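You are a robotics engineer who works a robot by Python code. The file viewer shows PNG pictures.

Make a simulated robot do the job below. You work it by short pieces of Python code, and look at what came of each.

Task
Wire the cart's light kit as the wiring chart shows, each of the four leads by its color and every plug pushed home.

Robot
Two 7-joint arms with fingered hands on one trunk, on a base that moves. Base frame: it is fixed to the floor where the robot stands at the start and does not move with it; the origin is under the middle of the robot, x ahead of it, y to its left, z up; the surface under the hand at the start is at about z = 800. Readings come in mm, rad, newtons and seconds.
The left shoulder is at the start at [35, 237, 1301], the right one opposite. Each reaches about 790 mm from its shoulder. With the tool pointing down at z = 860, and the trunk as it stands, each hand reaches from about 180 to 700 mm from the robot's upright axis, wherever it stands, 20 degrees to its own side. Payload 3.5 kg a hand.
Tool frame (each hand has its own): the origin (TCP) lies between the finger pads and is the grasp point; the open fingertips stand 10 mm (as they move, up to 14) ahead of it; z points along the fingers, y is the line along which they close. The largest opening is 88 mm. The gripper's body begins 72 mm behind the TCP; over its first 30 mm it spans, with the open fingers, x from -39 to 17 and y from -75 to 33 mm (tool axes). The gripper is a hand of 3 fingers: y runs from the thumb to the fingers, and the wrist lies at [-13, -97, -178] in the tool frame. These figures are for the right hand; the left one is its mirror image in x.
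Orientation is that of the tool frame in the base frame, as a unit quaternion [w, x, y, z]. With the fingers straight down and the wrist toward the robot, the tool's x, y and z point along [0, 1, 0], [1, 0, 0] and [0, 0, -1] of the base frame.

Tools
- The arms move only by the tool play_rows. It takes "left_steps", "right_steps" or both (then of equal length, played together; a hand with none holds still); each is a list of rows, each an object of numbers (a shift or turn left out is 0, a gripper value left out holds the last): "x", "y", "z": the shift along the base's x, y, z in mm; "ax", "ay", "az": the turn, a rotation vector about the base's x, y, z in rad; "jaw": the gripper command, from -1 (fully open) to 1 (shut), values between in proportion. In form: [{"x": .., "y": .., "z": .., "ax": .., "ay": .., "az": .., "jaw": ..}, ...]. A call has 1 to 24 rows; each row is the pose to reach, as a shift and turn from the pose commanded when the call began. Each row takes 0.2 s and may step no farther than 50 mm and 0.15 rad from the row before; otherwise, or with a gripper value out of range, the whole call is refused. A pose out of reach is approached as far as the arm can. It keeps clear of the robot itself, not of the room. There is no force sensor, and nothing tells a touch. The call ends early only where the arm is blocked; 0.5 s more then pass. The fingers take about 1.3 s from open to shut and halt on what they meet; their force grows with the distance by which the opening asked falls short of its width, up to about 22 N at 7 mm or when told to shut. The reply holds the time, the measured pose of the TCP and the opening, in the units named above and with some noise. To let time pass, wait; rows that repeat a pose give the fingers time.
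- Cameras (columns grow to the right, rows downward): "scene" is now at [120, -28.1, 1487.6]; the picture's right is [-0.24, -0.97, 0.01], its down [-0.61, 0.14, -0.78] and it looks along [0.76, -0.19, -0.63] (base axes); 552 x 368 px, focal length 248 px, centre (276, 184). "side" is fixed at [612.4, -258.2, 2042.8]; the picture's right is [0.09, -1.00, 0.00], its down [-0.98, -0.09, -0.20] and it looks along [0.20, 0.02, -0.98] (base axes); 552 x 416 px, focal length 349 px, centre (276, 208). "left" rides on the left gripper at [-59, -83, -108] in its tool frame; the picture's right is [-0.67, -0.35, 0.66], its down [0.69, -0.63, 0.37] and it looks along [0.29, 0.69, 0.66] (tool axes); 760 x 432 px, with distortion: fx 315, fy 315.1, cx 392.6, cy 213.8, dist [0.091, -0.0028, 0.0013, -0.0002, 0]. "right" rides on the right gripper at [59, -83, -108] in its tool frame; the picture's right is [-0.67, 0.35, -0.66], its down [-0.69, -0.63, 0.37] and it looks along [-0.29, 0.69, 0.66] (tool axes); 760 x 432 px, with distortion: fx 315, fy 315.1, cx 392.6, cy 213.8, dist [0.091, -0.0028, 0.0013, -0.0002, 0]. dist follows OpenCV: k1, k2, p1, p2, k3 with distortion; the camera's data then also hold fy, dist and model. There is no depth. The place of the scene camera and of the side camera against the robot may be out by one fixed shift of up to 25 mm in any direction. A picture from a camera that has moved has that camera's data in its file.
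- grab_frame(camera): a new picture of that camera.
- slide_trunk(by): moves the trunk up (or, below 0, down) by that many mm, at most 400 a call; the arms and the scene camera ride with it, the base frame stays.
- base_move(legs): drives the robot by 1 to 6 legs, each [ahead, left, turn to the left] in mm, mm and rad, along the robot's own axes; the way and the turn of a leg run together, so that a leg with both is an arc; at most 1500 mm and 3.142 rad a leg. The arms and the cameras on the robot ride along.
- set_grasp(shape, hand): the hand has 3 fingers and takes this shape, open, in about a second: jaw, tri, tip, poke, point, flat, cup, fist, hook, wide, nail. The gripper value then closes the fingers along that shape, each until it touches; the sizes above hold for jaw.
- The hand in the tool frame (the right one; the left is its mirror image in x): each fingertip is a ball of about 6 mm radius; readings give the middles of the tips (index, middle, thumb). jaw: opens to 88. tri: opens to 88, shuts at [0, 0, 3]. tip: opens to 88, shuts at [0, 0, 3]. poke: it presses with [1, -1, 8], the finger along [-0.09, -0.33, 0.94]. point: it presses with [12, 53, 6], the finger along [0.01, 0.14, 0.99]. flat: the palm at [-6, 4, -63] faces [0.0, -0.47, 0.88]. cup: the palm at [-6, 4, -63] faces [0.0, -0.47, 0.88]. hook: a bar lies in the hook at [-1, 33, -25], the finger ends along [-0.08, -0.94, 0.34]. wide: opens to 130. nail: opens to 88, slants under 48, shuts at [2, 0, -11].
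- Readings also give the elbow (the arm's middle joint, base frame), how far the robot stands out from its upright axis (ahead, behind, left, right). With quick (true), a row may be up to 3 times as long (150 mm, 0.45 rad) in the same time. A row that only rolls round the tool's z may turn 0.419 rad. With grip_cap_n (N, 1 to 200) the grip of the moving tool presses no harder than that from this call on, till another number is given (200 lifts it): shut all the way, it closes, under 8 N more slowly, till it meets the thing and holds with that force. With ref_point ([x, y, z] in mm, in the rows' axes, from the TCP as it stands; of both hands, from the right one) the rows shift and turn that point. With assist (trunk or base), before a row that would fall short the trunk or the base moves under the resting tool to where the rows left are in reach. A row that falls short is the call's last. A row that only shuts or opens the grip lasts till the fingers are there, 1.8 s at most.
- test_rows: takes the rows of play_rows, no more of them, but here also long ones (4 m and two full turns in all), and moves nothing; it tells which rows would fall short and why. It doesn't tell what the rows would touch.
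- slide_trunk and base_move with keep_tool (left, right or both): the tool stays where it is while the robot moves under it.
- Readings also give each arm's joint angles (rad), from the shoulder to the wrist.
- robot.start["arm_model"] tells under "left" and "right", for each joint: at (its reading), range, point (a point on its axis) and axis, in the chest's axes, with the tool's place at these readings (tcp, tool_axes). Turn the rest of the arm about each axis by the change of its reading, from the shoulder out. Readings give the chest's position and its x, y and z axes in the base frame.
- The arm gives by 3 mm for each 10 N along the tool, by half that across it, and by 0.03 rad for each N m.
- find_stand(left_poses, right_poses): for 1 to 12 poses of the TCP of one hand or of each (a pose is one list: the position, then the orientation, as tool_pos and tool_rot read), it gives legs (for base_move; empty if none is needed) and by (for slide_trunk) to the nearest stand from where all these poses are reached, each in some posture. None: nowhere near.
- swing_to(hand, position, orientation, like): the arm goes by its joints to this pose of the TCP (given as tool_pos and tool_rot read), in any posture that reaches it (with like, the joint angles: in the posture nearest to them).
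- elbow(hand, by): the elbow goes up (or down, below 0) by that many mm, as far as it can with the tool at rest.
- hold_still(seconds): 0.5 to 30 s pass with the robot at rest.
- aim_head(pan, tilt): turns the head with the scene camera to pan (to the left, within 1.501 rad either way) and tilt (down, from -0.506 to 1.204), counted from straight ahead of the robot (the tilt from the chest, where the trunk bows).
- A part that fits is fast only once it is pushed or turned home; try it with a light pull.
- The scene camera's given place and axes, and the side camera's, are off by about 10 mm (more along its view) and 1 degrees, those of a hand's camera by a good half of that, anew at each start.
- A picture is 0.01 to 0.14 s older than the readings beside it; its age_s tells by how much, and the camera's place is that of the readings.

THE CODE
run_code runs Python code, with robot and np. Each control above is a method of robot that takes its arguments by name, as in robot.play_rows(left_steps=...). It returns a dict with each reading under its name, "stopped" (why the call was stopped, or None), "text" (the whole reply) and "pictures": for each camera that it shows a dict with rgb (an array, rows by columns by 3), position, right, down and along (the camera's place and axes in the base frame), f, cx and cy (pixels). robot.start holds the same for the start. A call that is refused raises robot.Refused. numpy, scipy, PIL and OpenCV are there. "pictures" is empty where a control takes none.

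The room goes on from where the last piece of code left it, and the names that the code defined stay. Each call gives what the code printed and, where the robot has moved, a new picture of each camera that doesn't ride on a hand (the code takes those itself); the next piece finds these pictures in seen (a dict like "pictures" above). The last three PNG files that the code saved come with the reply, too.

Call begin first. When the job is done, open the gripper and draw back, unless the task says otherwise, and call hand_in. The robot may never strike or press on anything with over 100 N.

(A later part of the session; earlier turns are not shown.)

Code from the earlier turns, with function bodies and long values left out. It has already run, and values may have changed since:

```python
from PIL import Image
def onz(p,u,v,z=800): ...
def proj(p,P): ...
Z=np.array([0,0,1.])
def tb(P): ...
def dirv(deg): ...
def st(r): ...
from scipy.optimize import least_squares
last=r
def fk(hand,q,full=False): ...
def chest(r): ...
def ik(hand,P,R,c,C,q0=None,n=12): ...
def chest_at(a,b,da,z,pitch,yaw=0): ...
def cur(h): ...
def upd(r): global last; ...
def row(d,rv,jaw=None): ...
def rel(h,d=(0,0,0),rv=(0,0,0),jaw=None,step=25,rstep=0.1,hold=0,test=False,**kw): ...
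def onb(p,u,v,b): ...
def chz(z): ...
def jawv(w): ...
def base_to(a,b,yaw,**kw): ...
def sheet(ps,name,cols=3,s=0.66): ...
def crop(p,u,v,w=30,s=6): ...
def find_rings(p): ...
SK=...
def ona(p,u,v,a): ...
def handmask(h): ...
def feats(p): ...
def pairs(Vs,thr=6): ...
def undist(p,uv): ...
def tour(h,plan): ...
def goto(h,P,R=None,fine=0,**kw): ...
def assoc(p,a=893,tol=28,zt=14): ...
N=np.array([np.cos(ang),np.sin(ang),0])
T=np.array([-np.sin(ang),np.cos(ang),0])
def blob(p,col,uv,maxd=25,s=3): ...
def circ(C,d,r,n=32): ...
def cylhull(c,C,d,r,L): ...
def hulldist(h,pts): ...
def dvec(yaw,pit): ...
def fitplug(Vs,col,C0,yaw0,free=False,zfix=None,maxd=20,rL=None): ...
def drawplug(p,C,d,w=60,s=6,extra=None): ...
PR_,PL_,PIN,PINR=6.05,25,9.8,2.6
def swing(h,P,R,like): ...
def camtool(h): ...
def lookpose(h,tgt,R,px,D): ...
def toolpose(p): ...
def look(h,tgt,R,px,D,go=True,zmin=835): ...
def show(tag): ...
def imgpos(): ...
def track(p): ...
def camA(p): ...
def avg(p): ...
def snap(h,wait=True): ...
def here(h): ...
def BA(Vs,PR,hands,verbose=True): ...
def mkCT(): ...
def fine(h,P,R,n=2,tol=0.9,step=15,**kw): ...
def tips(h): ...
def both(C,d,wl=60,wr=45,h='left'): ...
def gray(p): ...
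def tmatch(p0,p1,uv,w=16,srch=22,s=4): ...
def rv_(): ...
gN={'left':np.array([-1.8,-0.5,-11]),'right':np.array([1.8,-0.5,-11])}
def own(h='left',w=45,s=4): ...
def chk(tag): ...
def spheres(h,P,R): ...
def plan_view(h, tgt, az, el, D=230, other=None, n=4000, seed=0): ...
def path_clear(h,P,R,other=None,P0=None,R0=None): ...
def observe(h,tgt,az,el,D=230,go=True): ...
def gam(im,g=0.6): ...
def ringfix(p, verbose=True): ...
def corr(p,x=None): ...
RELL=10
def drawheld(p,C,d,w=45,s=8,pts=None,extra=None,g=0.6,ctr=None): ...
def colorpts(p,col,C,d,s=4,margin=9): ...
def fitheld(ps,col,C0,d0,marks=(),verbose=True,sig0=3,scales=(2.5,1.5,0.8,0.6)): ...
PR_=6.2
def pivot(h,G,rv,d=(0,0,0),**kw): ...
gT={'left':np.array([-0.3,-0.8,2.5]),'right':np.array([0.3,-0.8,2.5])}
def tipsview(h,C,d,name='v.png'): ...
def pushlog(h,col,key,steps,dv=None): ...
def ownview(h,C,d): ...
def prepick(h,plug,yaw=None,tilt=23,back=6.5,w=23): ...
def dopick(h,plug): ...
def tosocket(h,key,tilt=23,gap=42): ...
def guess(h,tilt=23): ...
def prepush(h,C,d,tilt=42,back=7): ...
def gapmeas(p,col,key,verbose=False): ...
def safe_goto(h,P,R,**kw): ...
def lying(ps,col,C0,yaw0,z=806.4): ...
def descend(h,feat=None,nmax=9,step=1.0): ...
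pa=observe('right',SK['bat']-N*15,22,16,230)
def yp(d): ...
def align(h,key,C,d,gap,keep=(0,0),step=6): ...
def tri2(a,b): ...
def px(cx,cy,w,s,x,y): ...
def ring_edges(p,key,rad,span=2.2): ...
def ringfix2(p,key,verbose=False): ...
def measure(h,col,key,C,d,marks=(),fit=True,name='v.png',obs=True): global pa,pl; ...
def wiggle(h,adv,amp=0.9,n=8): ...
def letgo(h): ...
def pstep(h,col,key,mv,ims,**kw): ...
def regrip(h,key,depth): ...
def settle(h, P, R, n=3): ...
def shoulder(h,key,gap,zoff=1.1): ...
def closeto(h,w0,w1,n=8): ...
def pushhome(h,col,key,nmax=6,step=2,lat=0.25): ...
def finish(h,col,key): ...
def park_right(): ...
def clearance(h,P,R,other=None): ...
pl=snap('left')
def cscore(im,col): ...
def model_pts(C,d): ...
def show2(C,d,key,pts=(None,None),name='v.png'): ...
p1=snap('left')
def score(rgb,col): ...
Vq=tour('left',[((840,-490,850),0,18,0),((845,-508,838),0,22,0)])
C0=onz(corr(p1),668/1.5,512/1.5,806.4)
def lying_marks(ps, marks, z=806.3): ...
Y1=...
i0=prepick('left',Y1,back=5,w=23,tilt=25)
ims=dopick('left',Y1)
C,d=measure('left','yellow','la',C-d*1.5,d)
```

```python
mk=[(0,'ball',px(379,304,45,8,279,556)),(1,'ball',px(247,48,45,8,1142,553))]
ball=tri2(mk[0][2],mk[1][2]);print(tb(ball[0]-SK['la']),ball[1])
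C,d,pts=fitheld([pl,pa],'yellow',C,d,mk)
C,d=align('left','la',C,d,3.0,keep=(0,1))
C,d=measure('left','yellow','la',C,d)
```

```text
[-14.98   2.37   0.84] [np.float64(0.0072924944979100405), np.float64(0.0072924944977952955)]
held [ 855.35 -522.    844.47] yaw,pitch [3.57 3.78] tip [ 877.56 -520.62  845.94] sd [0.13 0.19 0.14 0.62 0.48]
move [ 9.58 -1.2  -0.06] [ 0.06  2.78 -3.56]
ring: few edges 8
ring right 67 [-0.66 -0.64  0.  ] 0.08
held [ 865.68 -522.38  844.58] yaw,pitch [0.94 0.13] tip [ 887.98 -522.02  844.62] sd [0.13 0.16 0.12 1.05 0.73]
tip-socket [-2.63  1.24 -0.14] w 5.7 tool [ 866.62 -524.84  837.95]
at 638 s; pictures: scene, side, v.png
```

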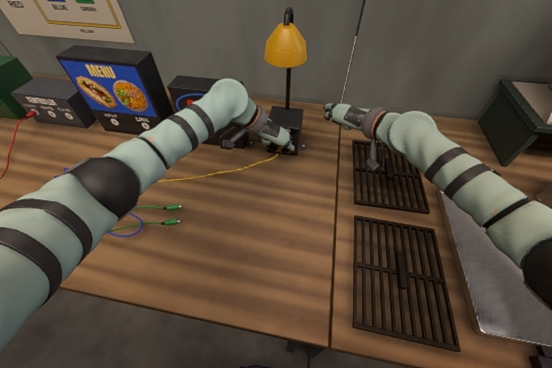

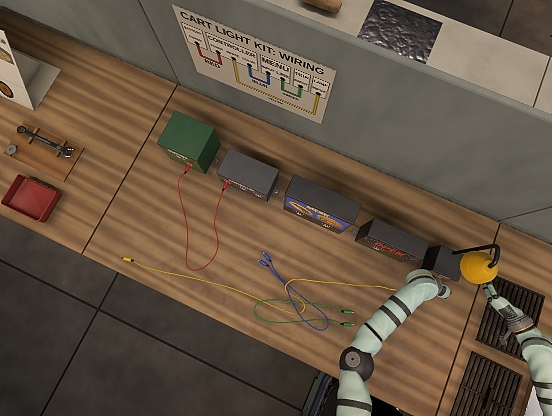

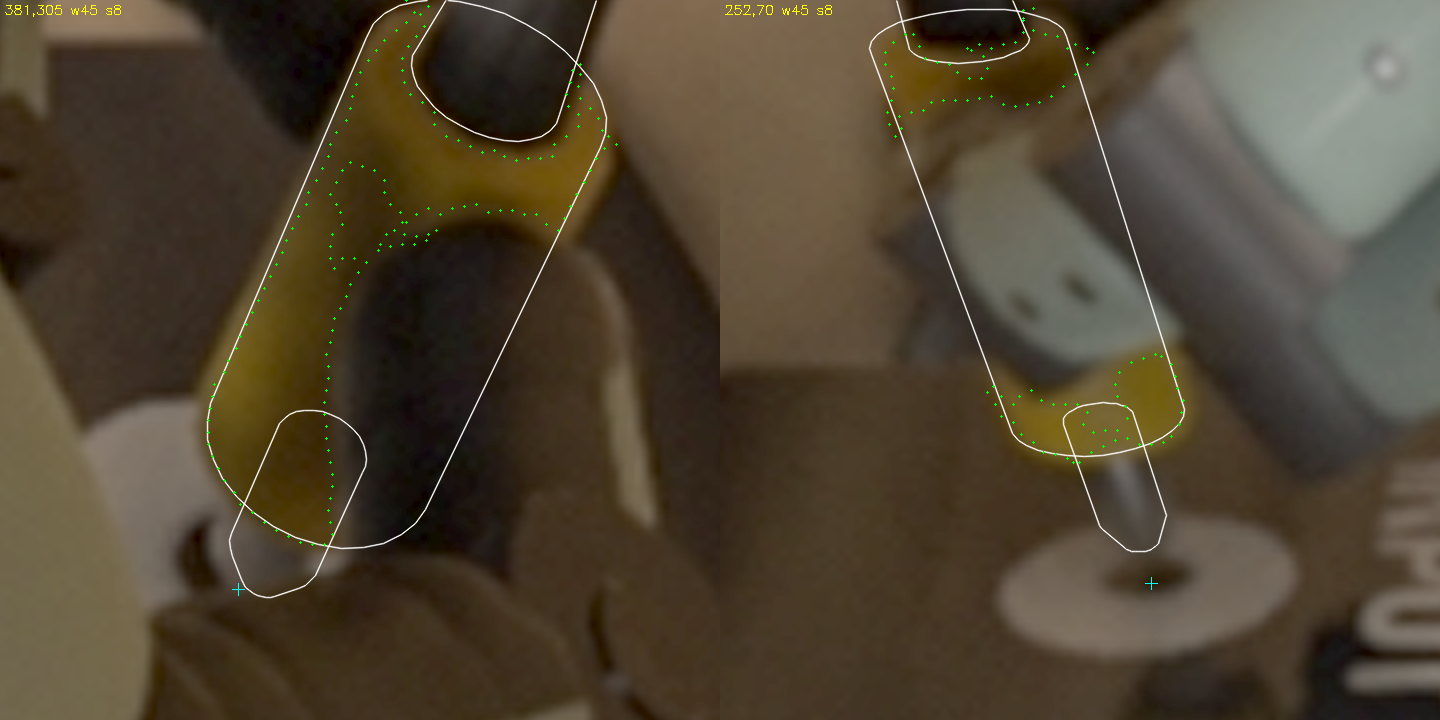

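```python
def miss(cl,cr,bl,br,hl,hr):
    b=tri2(px(*cl,45,8,*bl),px(*cr,45,8,*br));h_=tri2(px(*cl,45,8,*hl),px(*cr,45,8,*hr));m=tb(b[0]-h_[0]);print('miss',m,np.round(b[1],2),np.round(h_[1],2));return m
m=miss((381,305),(252,70),(256,548),(1140,528),(230,566),(1148,579))
rel('left',-m[1]*T-m[2]*Z+1*N,hold=1)
rel('left',(-m[0]-2.5-1+4)*N,step=1.5,hold=2)
C,d=measure('left','yellow','la',SK['la']-N*(22.3-3),N)
```

```text
miss [-3.38  1.52  0.18] [0.06 0.06] [0.1 0.1]
ring: few edges 8
ring right 57 [-0.73 -0.67  0.  ] 0.06
held [ 869.24 -524.39  844.92] yaw,pitch [-2.95  3.49] tip [ 891.47 -525.54  846.28] sd [0.13 0.16 0.12 1.02 0.85]
tip-socket [ 0.86 -2.29  1.52] w 7.4 tool [ 871.09 -526.13  837.82]
at 641 s; pictures: scene, side, v.png
```

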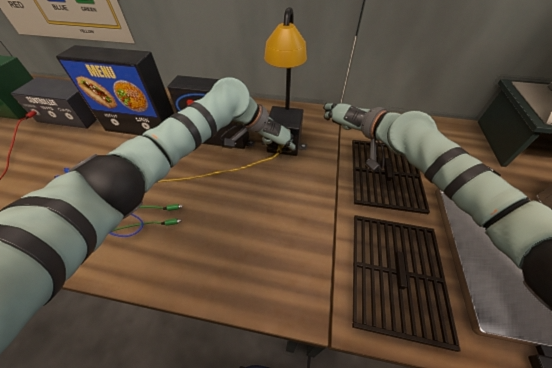

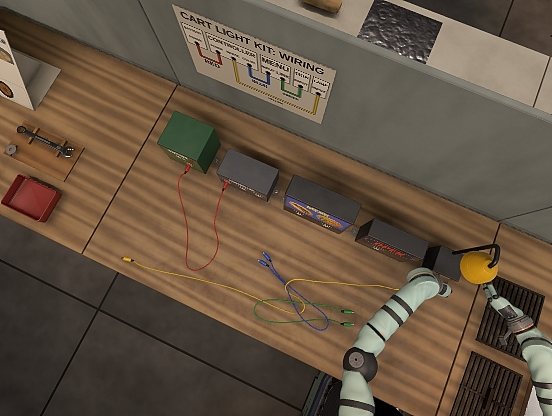

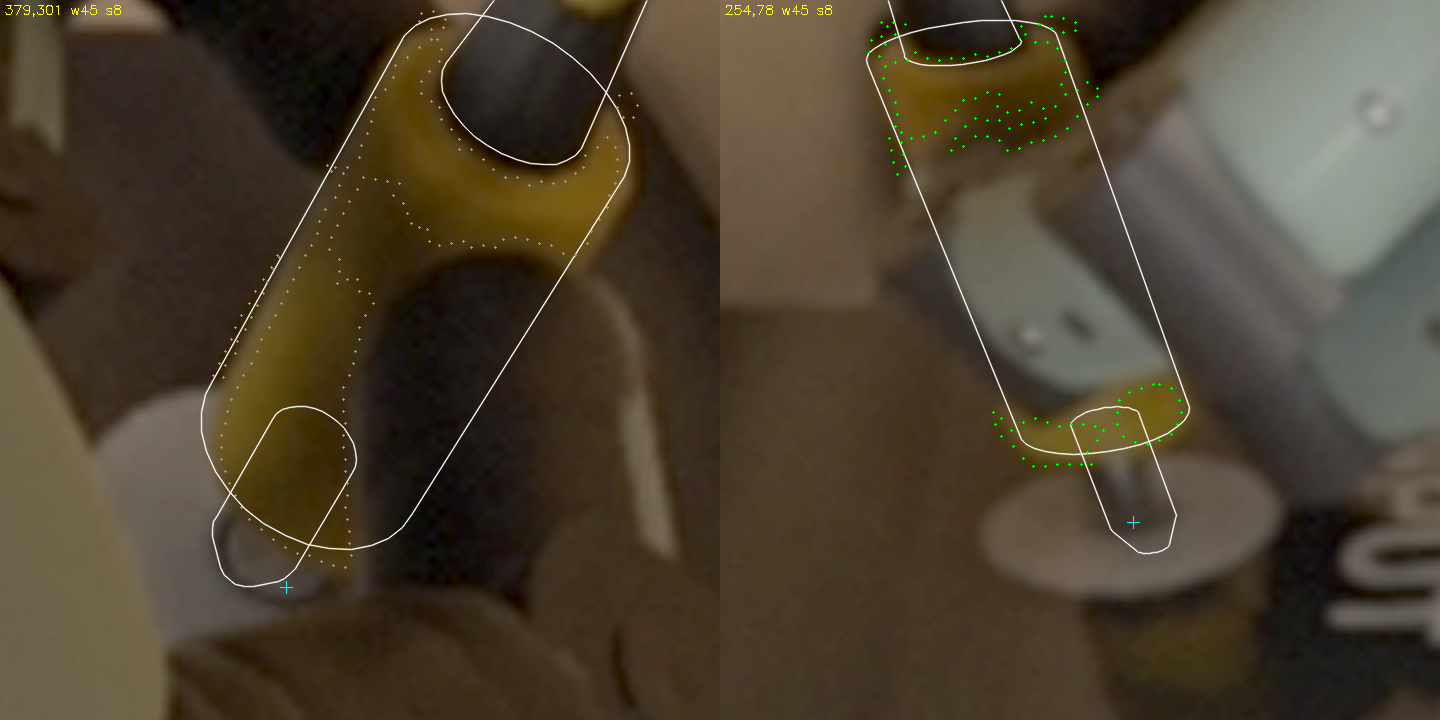

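```python
print(gN,gT,PL_,PIN,PR_,RELL)
C=SK['la']-N*19.5;d=N.copy()
pl=snap('left');pa=snap('right',False)
show2(C,d,'la',name='v0.png')
print(gapmeas(ringfix2(pa,'la'),'yellow','la',True) if True else '')
```

```text
{'left': array([ -1.8,  -0.5, -11. ]), 'right': array([  1.8,  -0.5, -11. ])} {'left': array([-0.3, -0.8,  2.5]), 'right': array([ 0.3, -0.8,  2.5])} 25 9.8 6.2 10
[8.2 8.4 7.4 7.4]
7.800000000000001
at 642 s; pictures: scene, side, v0.png
```

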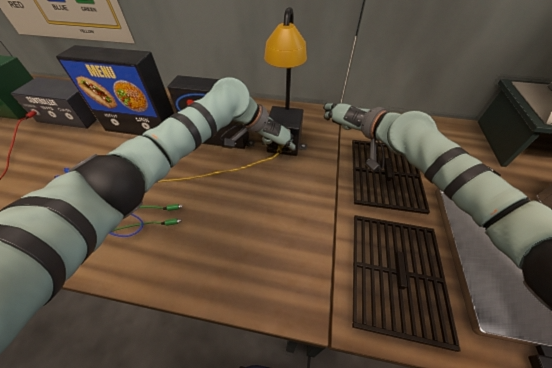

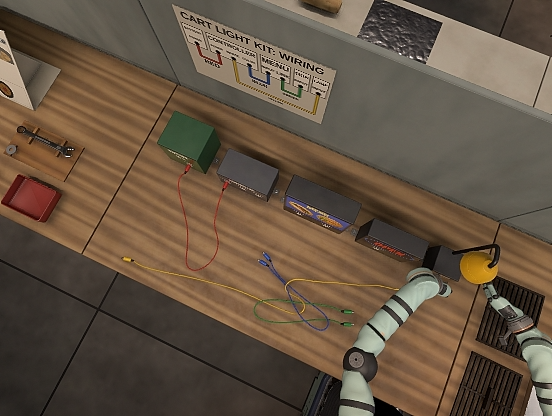

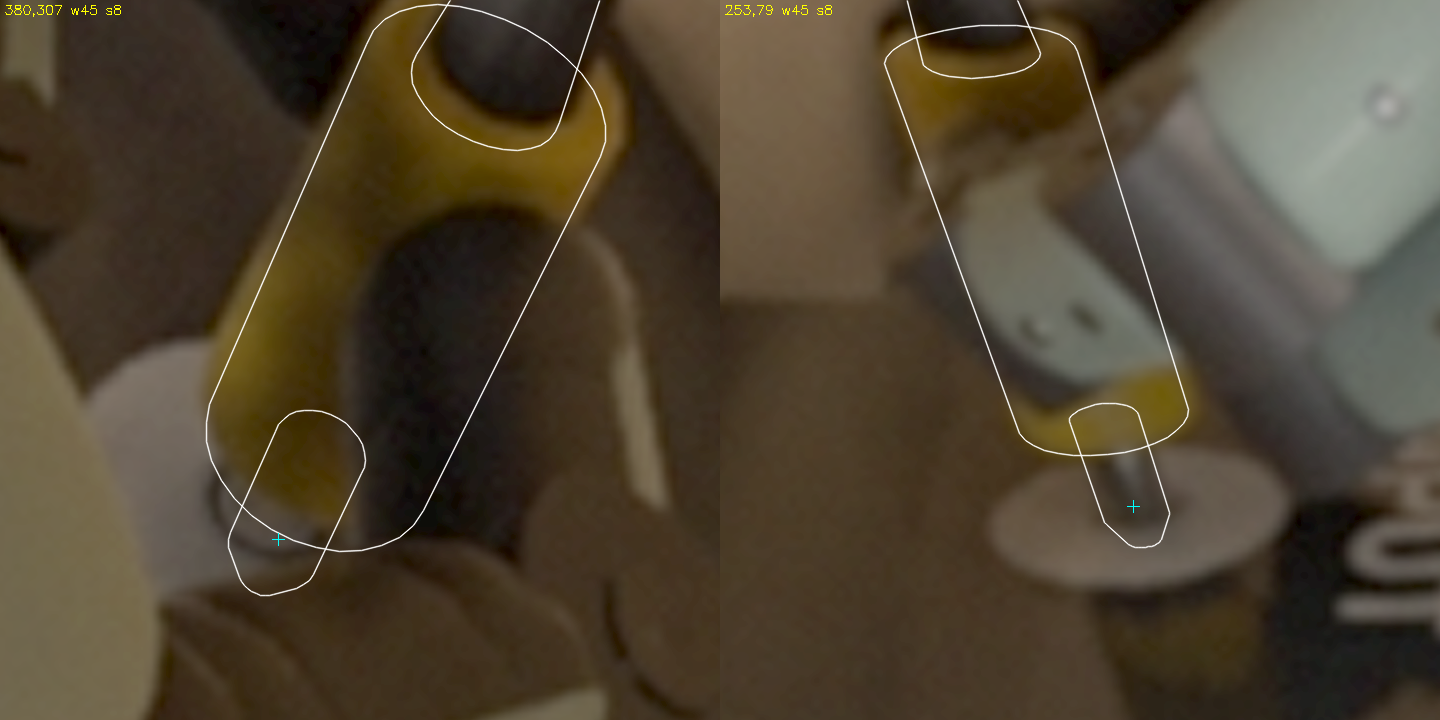

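```python
ims=[]
rel('left',1.5*N+0.3*T,jaw=1,grip_cap_n=14,hold=2)
pstep('left','yellow','la',None,ims)
pivot('left',C-d*5,-T*np.radians(10),1.5*N+0.3*T+0.7*Z,rstep=0.03,hold=2)
pstep('left','yellow','la',None,ims)
pstep('left','yellow','la',3*N+0.6*T,ims)
wiggle('left',2.5)
pstep('left','yellow','la',None,ims)
```

```text
gap 8.5 tool [ 873.51 -524.24  837.32] w 6.3 [ -7.5   7.  -10.7] [ -2.9 -12.1 -11.2]
gap 7.85 tool [ 875.86 -524.59  839.39] w 6.8 [ -5.3   7.7 -10.3] [ -4.5 -12.2 -11.1]
gap 6.85 tool [ 877.3  -525.21  840.35] w 7.0 [ -5.3   7.7 -10.3] [ -5.3 -13.8 -12. ]
gap 6.1 tool [ 878.05 -524.85  838.67] w 7.8 [ -5.1   7.7 -10.7] [ -5.  -11.8 -12.8]
at 647 s; pictures: scene, side, v.png
```

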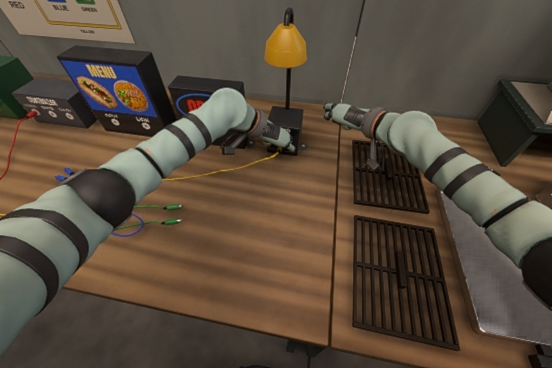

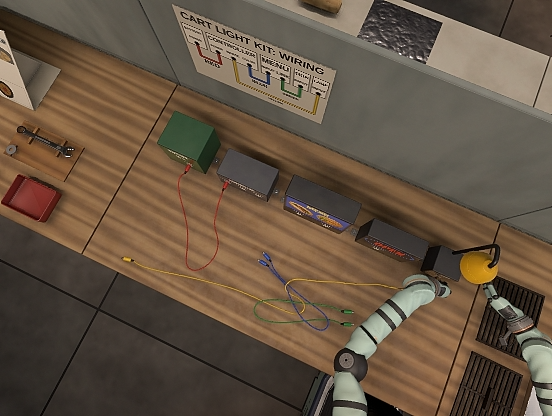

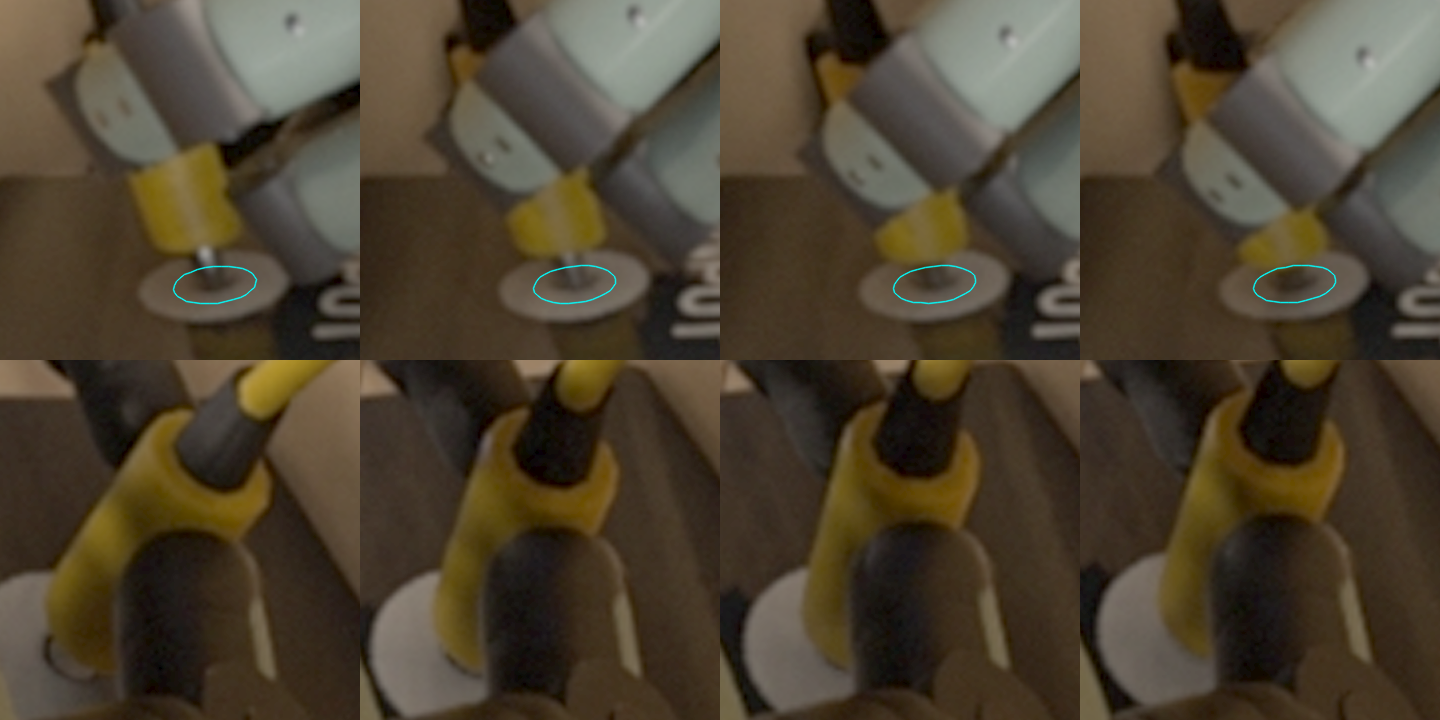

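```python
C,d=measure('left','yellow','la',SK['la']-N*18.5,N,fit=False)
a_=np.hstack([gam(crop(pl,380,307,45,8),0.5),gam(crop(pa,253,84,45,8),0.5)])
Image.fromarray(a_).save('v0.png')
```

```text
ring left 28 [-0.44  1.45  0.  ] 0.1
ring right 52 [-0.01 -0.41  0.  ] 0.06
tip-socket [ 3.8 -0.   0. ] w 7.8 tool [ 879.31 -524.17  839.17]
at 648 s; pictures: scene, side, v.png, v0.png
```

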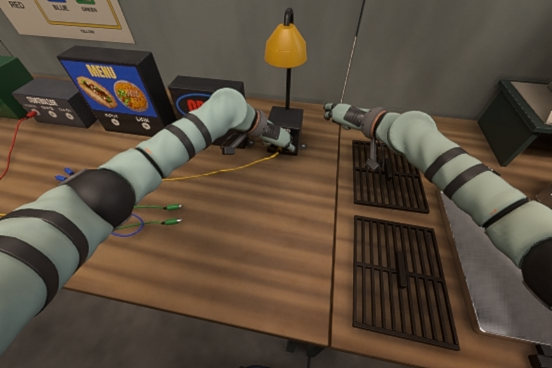

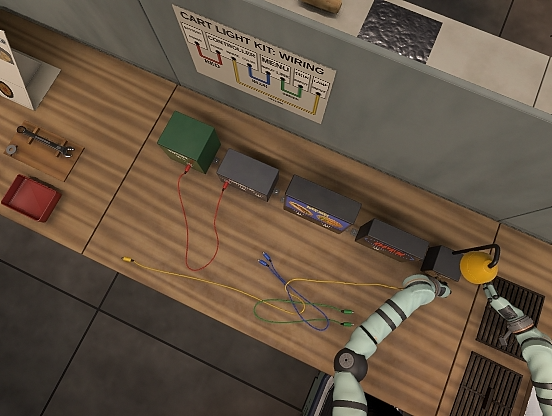

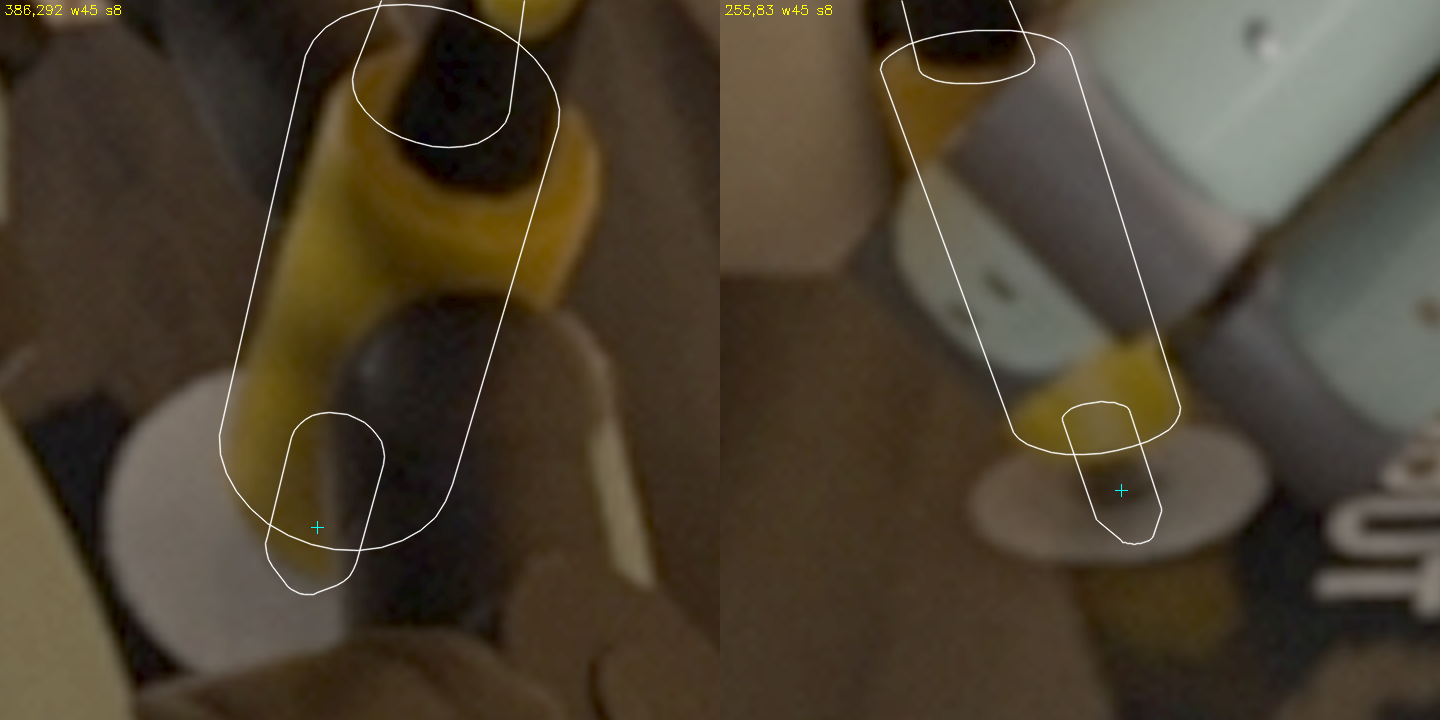

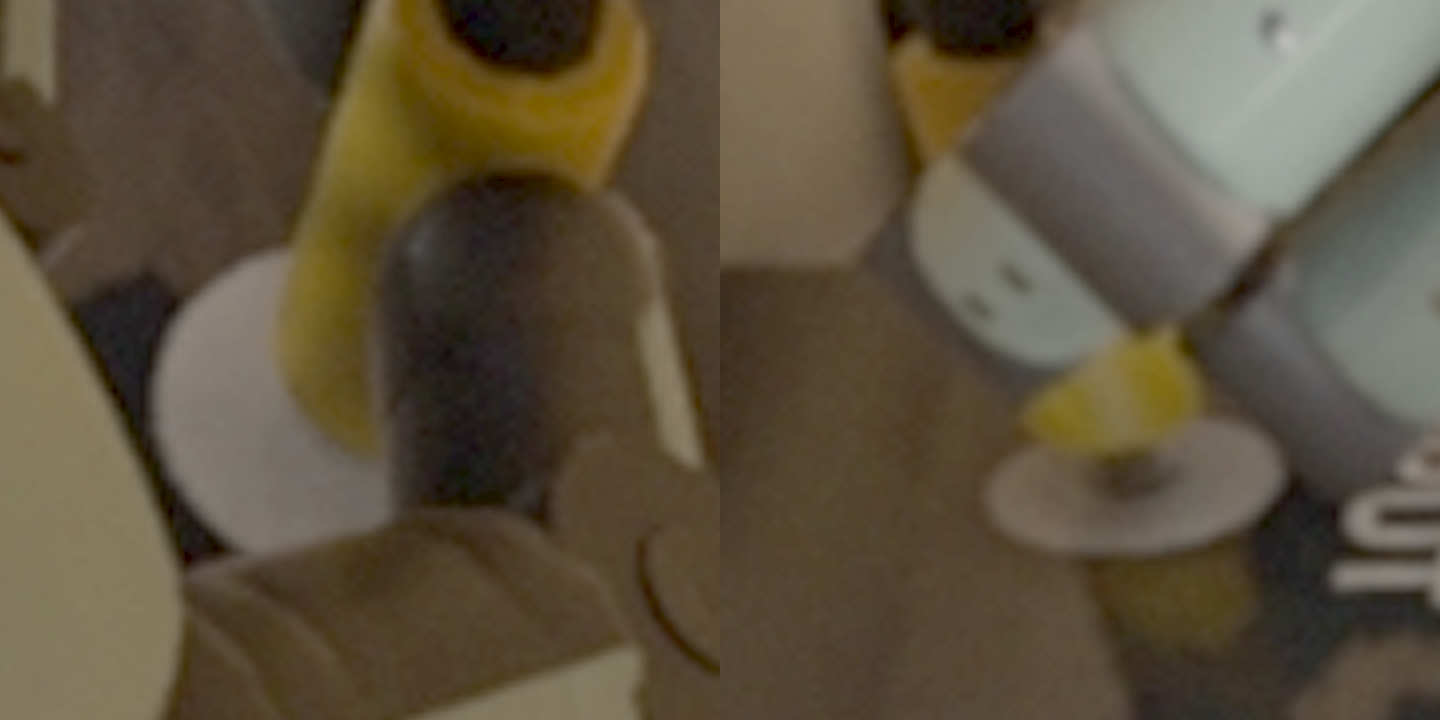

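```python
def fitin(key,marks,g0=6):
    # plug pivoting about a point 2 mm in the hole: unknown gap, yaw, pitch
    cs=[corr(pl),corr(pa)]
    def mk(x):
        d=dvec(x[1],x[2]);return SK[key]+N*1-d*(1+x[0]+12.5),d
    def f(x):
        mp=model_pts(*mk(x));return np.r_[np.concatenate([proj(cs[i],mp[k])[0]-uv for i,k,uv in marks]),(x[0]-g0)*1.0]
    so=least_squares(f,[g0,0,0]);print('gap,yaw,pitch',so.x,so.fun);return mk(so.x)
C,d=fitin('la',[(0,'rear',px(386,292,45,8,473,135)),(1,'rear',px(255,83,45,8,978,58))],5.5)
show2(C,d,'la')
```

```text
gap,yaw,pitch [ 5.57 -5.07  1.68] [-0.43  0.29 -0.61 -0.18  0.07]
at 648 s; pictures: v.png
```

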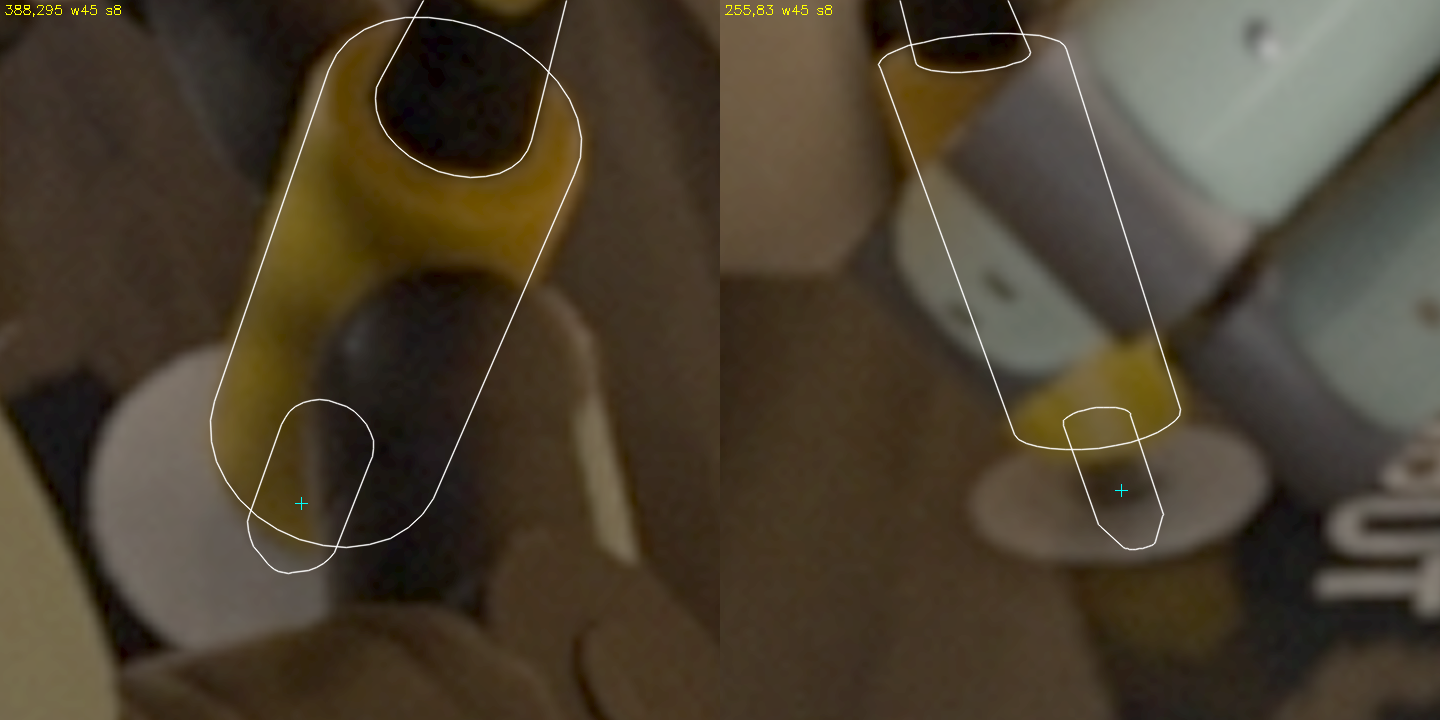

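```python
ims=[]
pstep('left','yellow','la',-1.5*T+0.3*Z,ims)
wiggle('left',2.0)
pstep('left','yellow','la',None,ims)
rel('left',jaw=1,grip_cap_n=20,hold=1)
wiggle('left',2.0)
pstep('left','yellow','la',None,ims)
```

```text
gap 5.95 tool [ 878.49 -525.38  839.45] w 7.8 [ -5.1   7.7 -10.7] [ -5.  -11.8 -12.8]
gap 5.25 tool [ 881.15 -526.66  838.1 ] w 7.7 [ -5.1   7.7 -10.7] [ -6.5 -11.9 -12.2]
gap nan tool [ 883.07 -526.33  838.03] w 6.1 [ -2.5   8.2 -10.3] [ -4.7 -11.7 -12.9]
at 653 s; pictures: scene, side, v.png
```

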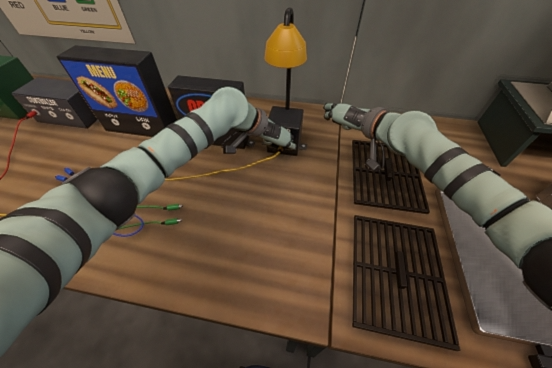

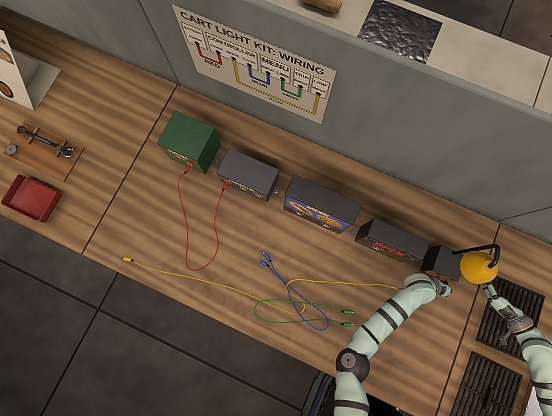

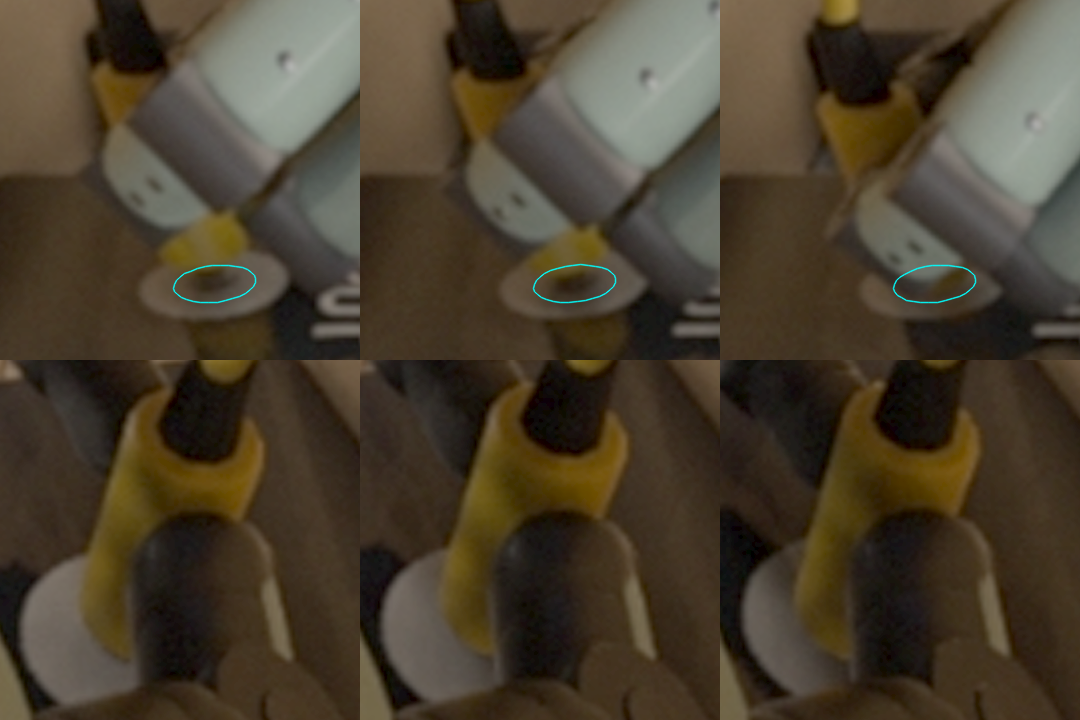

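```python
letgo('left')
C,d=measure('left','yellow','la',SK['la']-N*15,N)
print('gap',gapmeas(pa,'yellow','la',True))
```

```text
ring: few edges 13
ring right 56 [-0.2  -0.34  0.  ] 0.04
held [ 876.24 -524.24  844.9 ] yaw,pitch [-0.26  1.56] tip [ 898.53 -524.35  845.51] sd [0.48 0.24 0.11 1.3  0.87]
tip-socket [ 7.92 -1.1   0.74] w 25.2 tool [ 840.49 -527.74  869.03]
[2.6 2.4 2.2 2.1 2. ]
gap 2.2
at 659 s; pictures: scene, side, v.png
```

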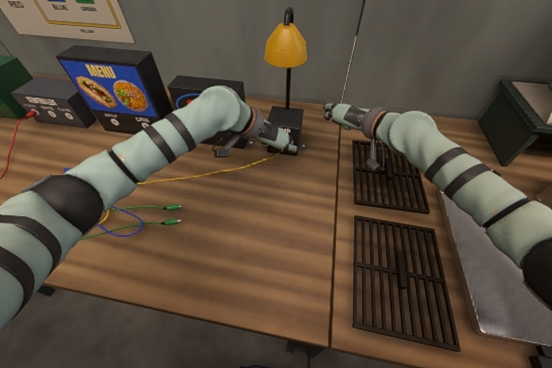

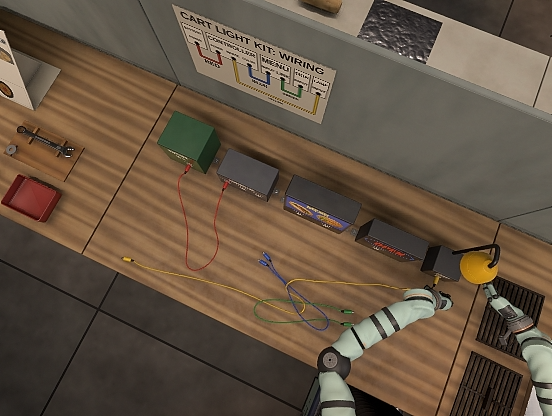

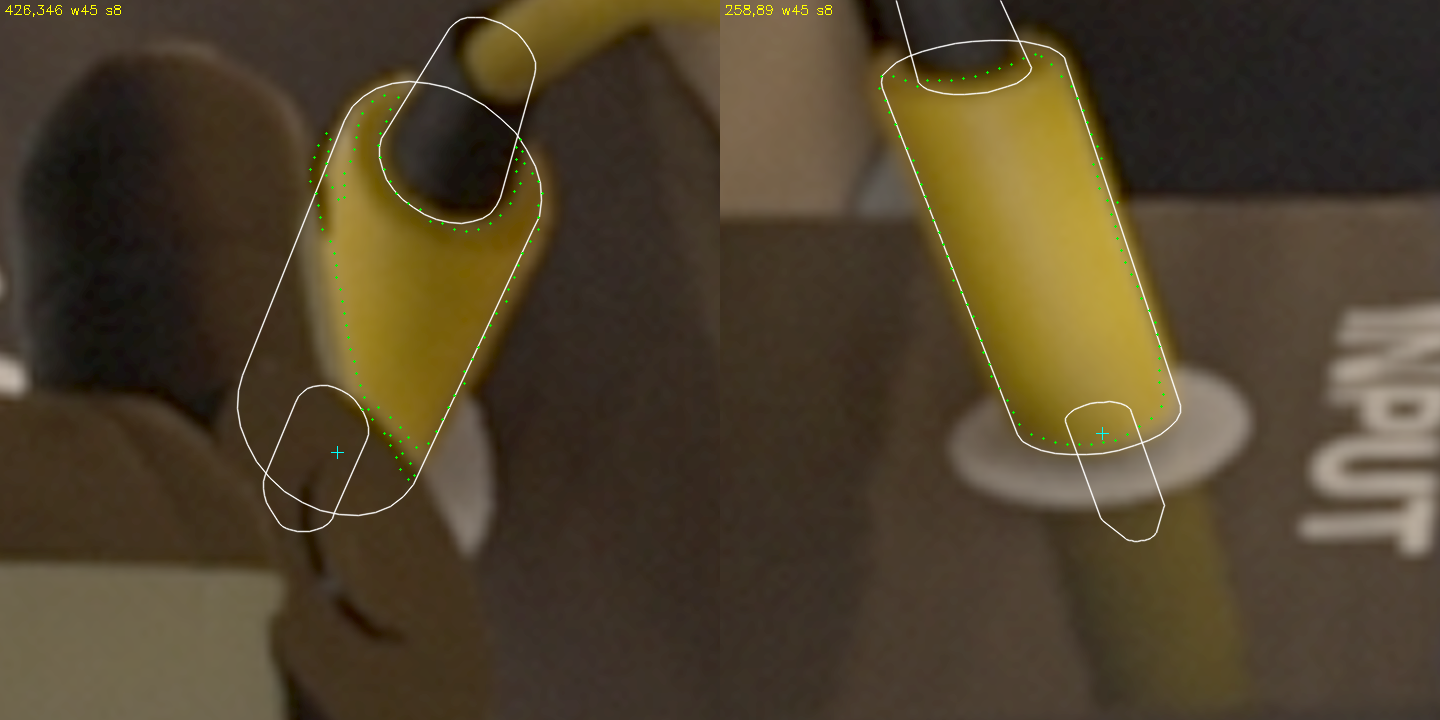

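```python
shoulder('left','la',2.0)
print(tb(here('left')[0]))
```

```text
errors [array([-0.3 , -0.34, -0.97]), array([-0.14,  0.83,  0.41]), array([ 0.44, -0.21, -0.55])] now [-0.36 -0.19  0.41]
tips rel. to shoulder [array([ -6.48, -13.83,   1.75]), array([-8.07, 11.56,  2.24])] 11.6
[ 854.78 -524.19  848.32]
at 667 s; pictures: scene, side, v0.png
```

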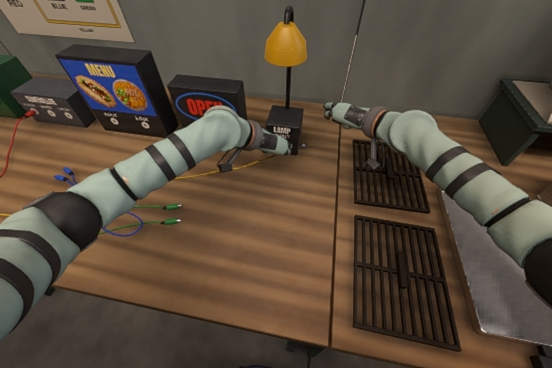

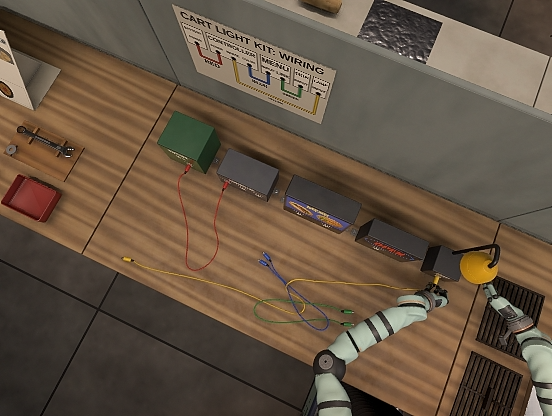

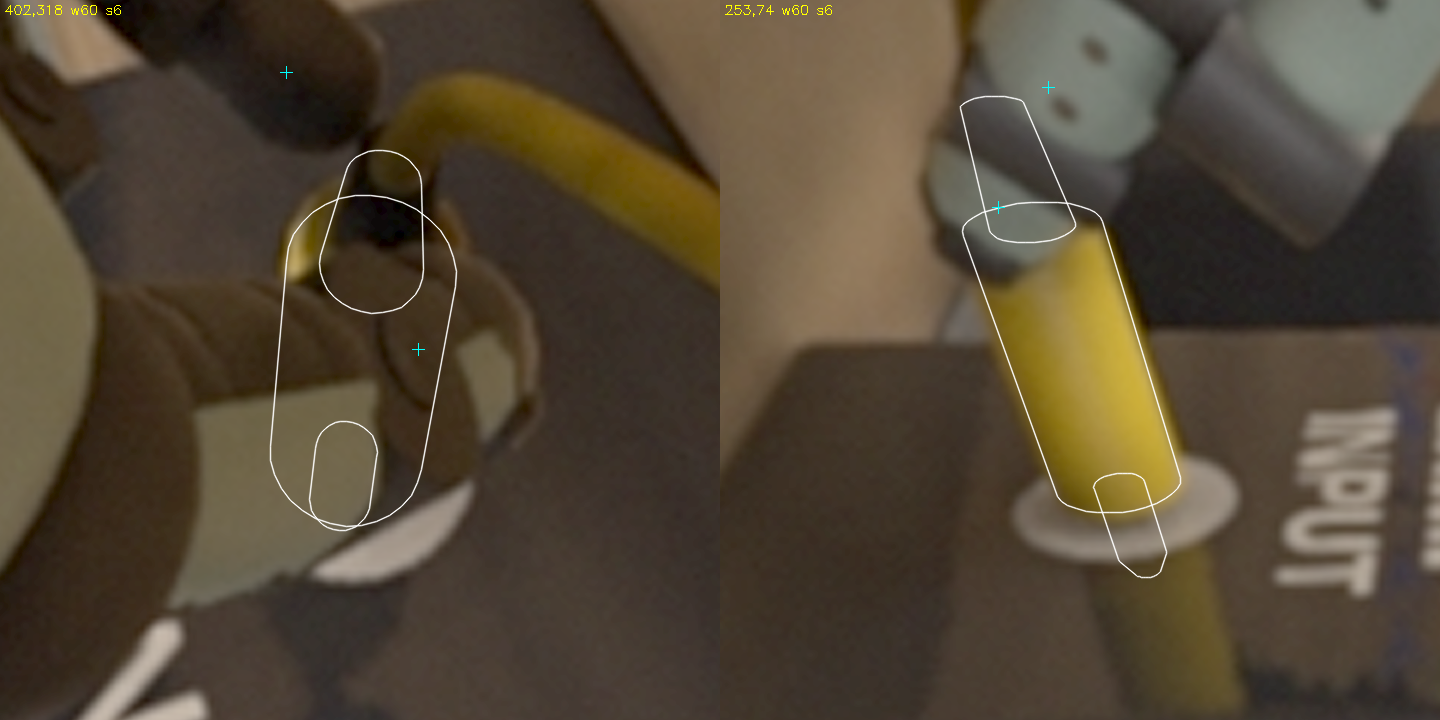

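```python
closeto('left',11,6,3)
print(last['left_grip_width'],last['left_fingertips'])
ims=pushhome('left','yellow','la',4)
```

```text
6.7 [[-0.7, 8.8, 2.8], [7.3, -3.0, -39.9], [-0.4, -10.1, 2.5]]
gap 2.7 tool [ 857.39 -523.8   849.19] w 6.3 [-0.7  8.8  2.8] [ -0.4 -10.1   2.5]
gap 2.5 tool [ 858.44 -523.96  848.13] w 5.5 [-0.7  8.8  2.8] [ -0.4 -10.1   2.5]
gap 2.6 tool [ 861.32 -523.66  848.62] w 5.8 [ 0.  11.8  3.6] [  0.3 -10.7   1.7]
on barrel
at 673 s; pictures: scene, side, v.png
```

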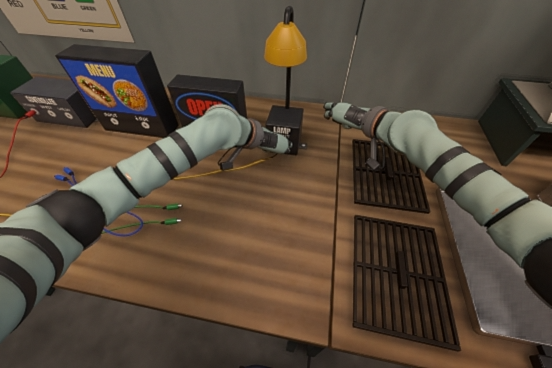

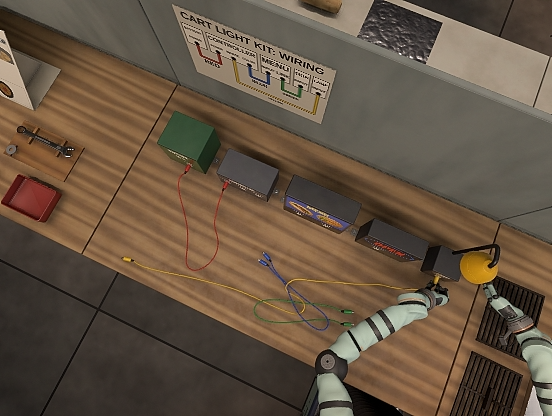

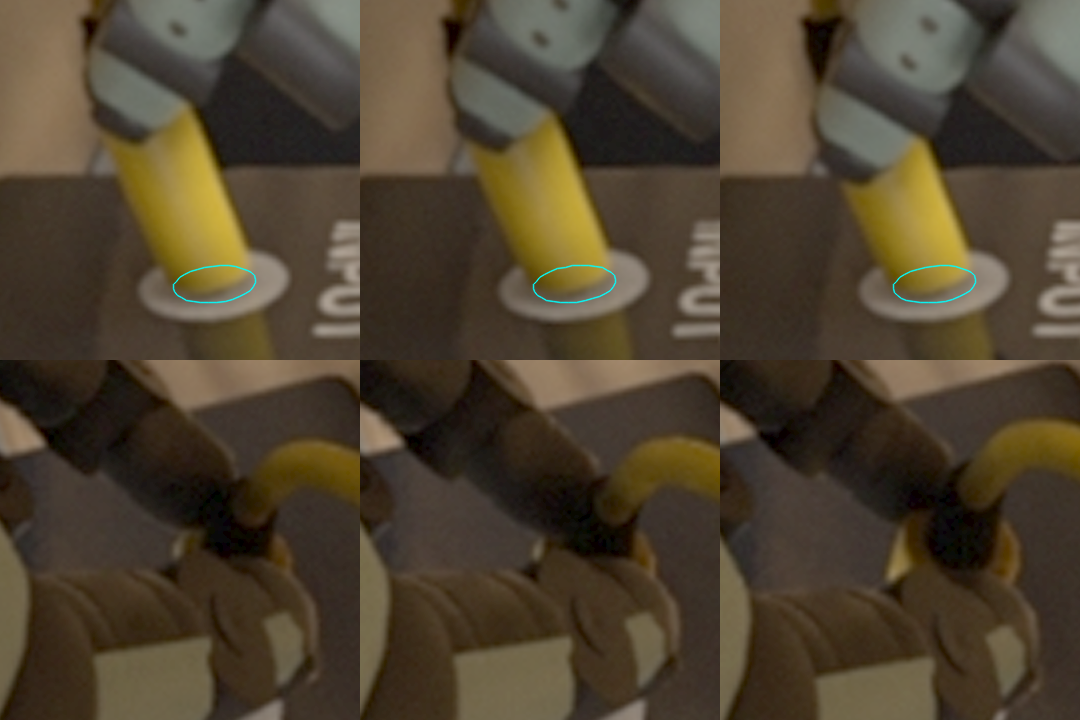

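```python
rel('left',jaw=jawv(18));rel('left',jaw=jawv(18),hold=1)
rel('left',-6*N-0.3*T-1.3*Z,step=3,hold=2)
tipsview('left',SK['la']-N*(2.2+12.5),N,'v0.png')
print(tb(here('left')[0]))
ims=[];pstep('left','yellow','la',None,ims)
```

```text
tips rel. to shoulder [array([ -5.58, -15.28,  -0.86]), array([-5.39, 15.32,  0.14])] 18.8
[ 856.34 -523.83  846.08]
gap 2.5 tool [ 856.34 -523.83  846.08] w 18.8 [-0.4 14.7  2.6] [  0.5 -15.9   2. ]
at 676 s; pictures: scene, side, v0.png, v.png
```

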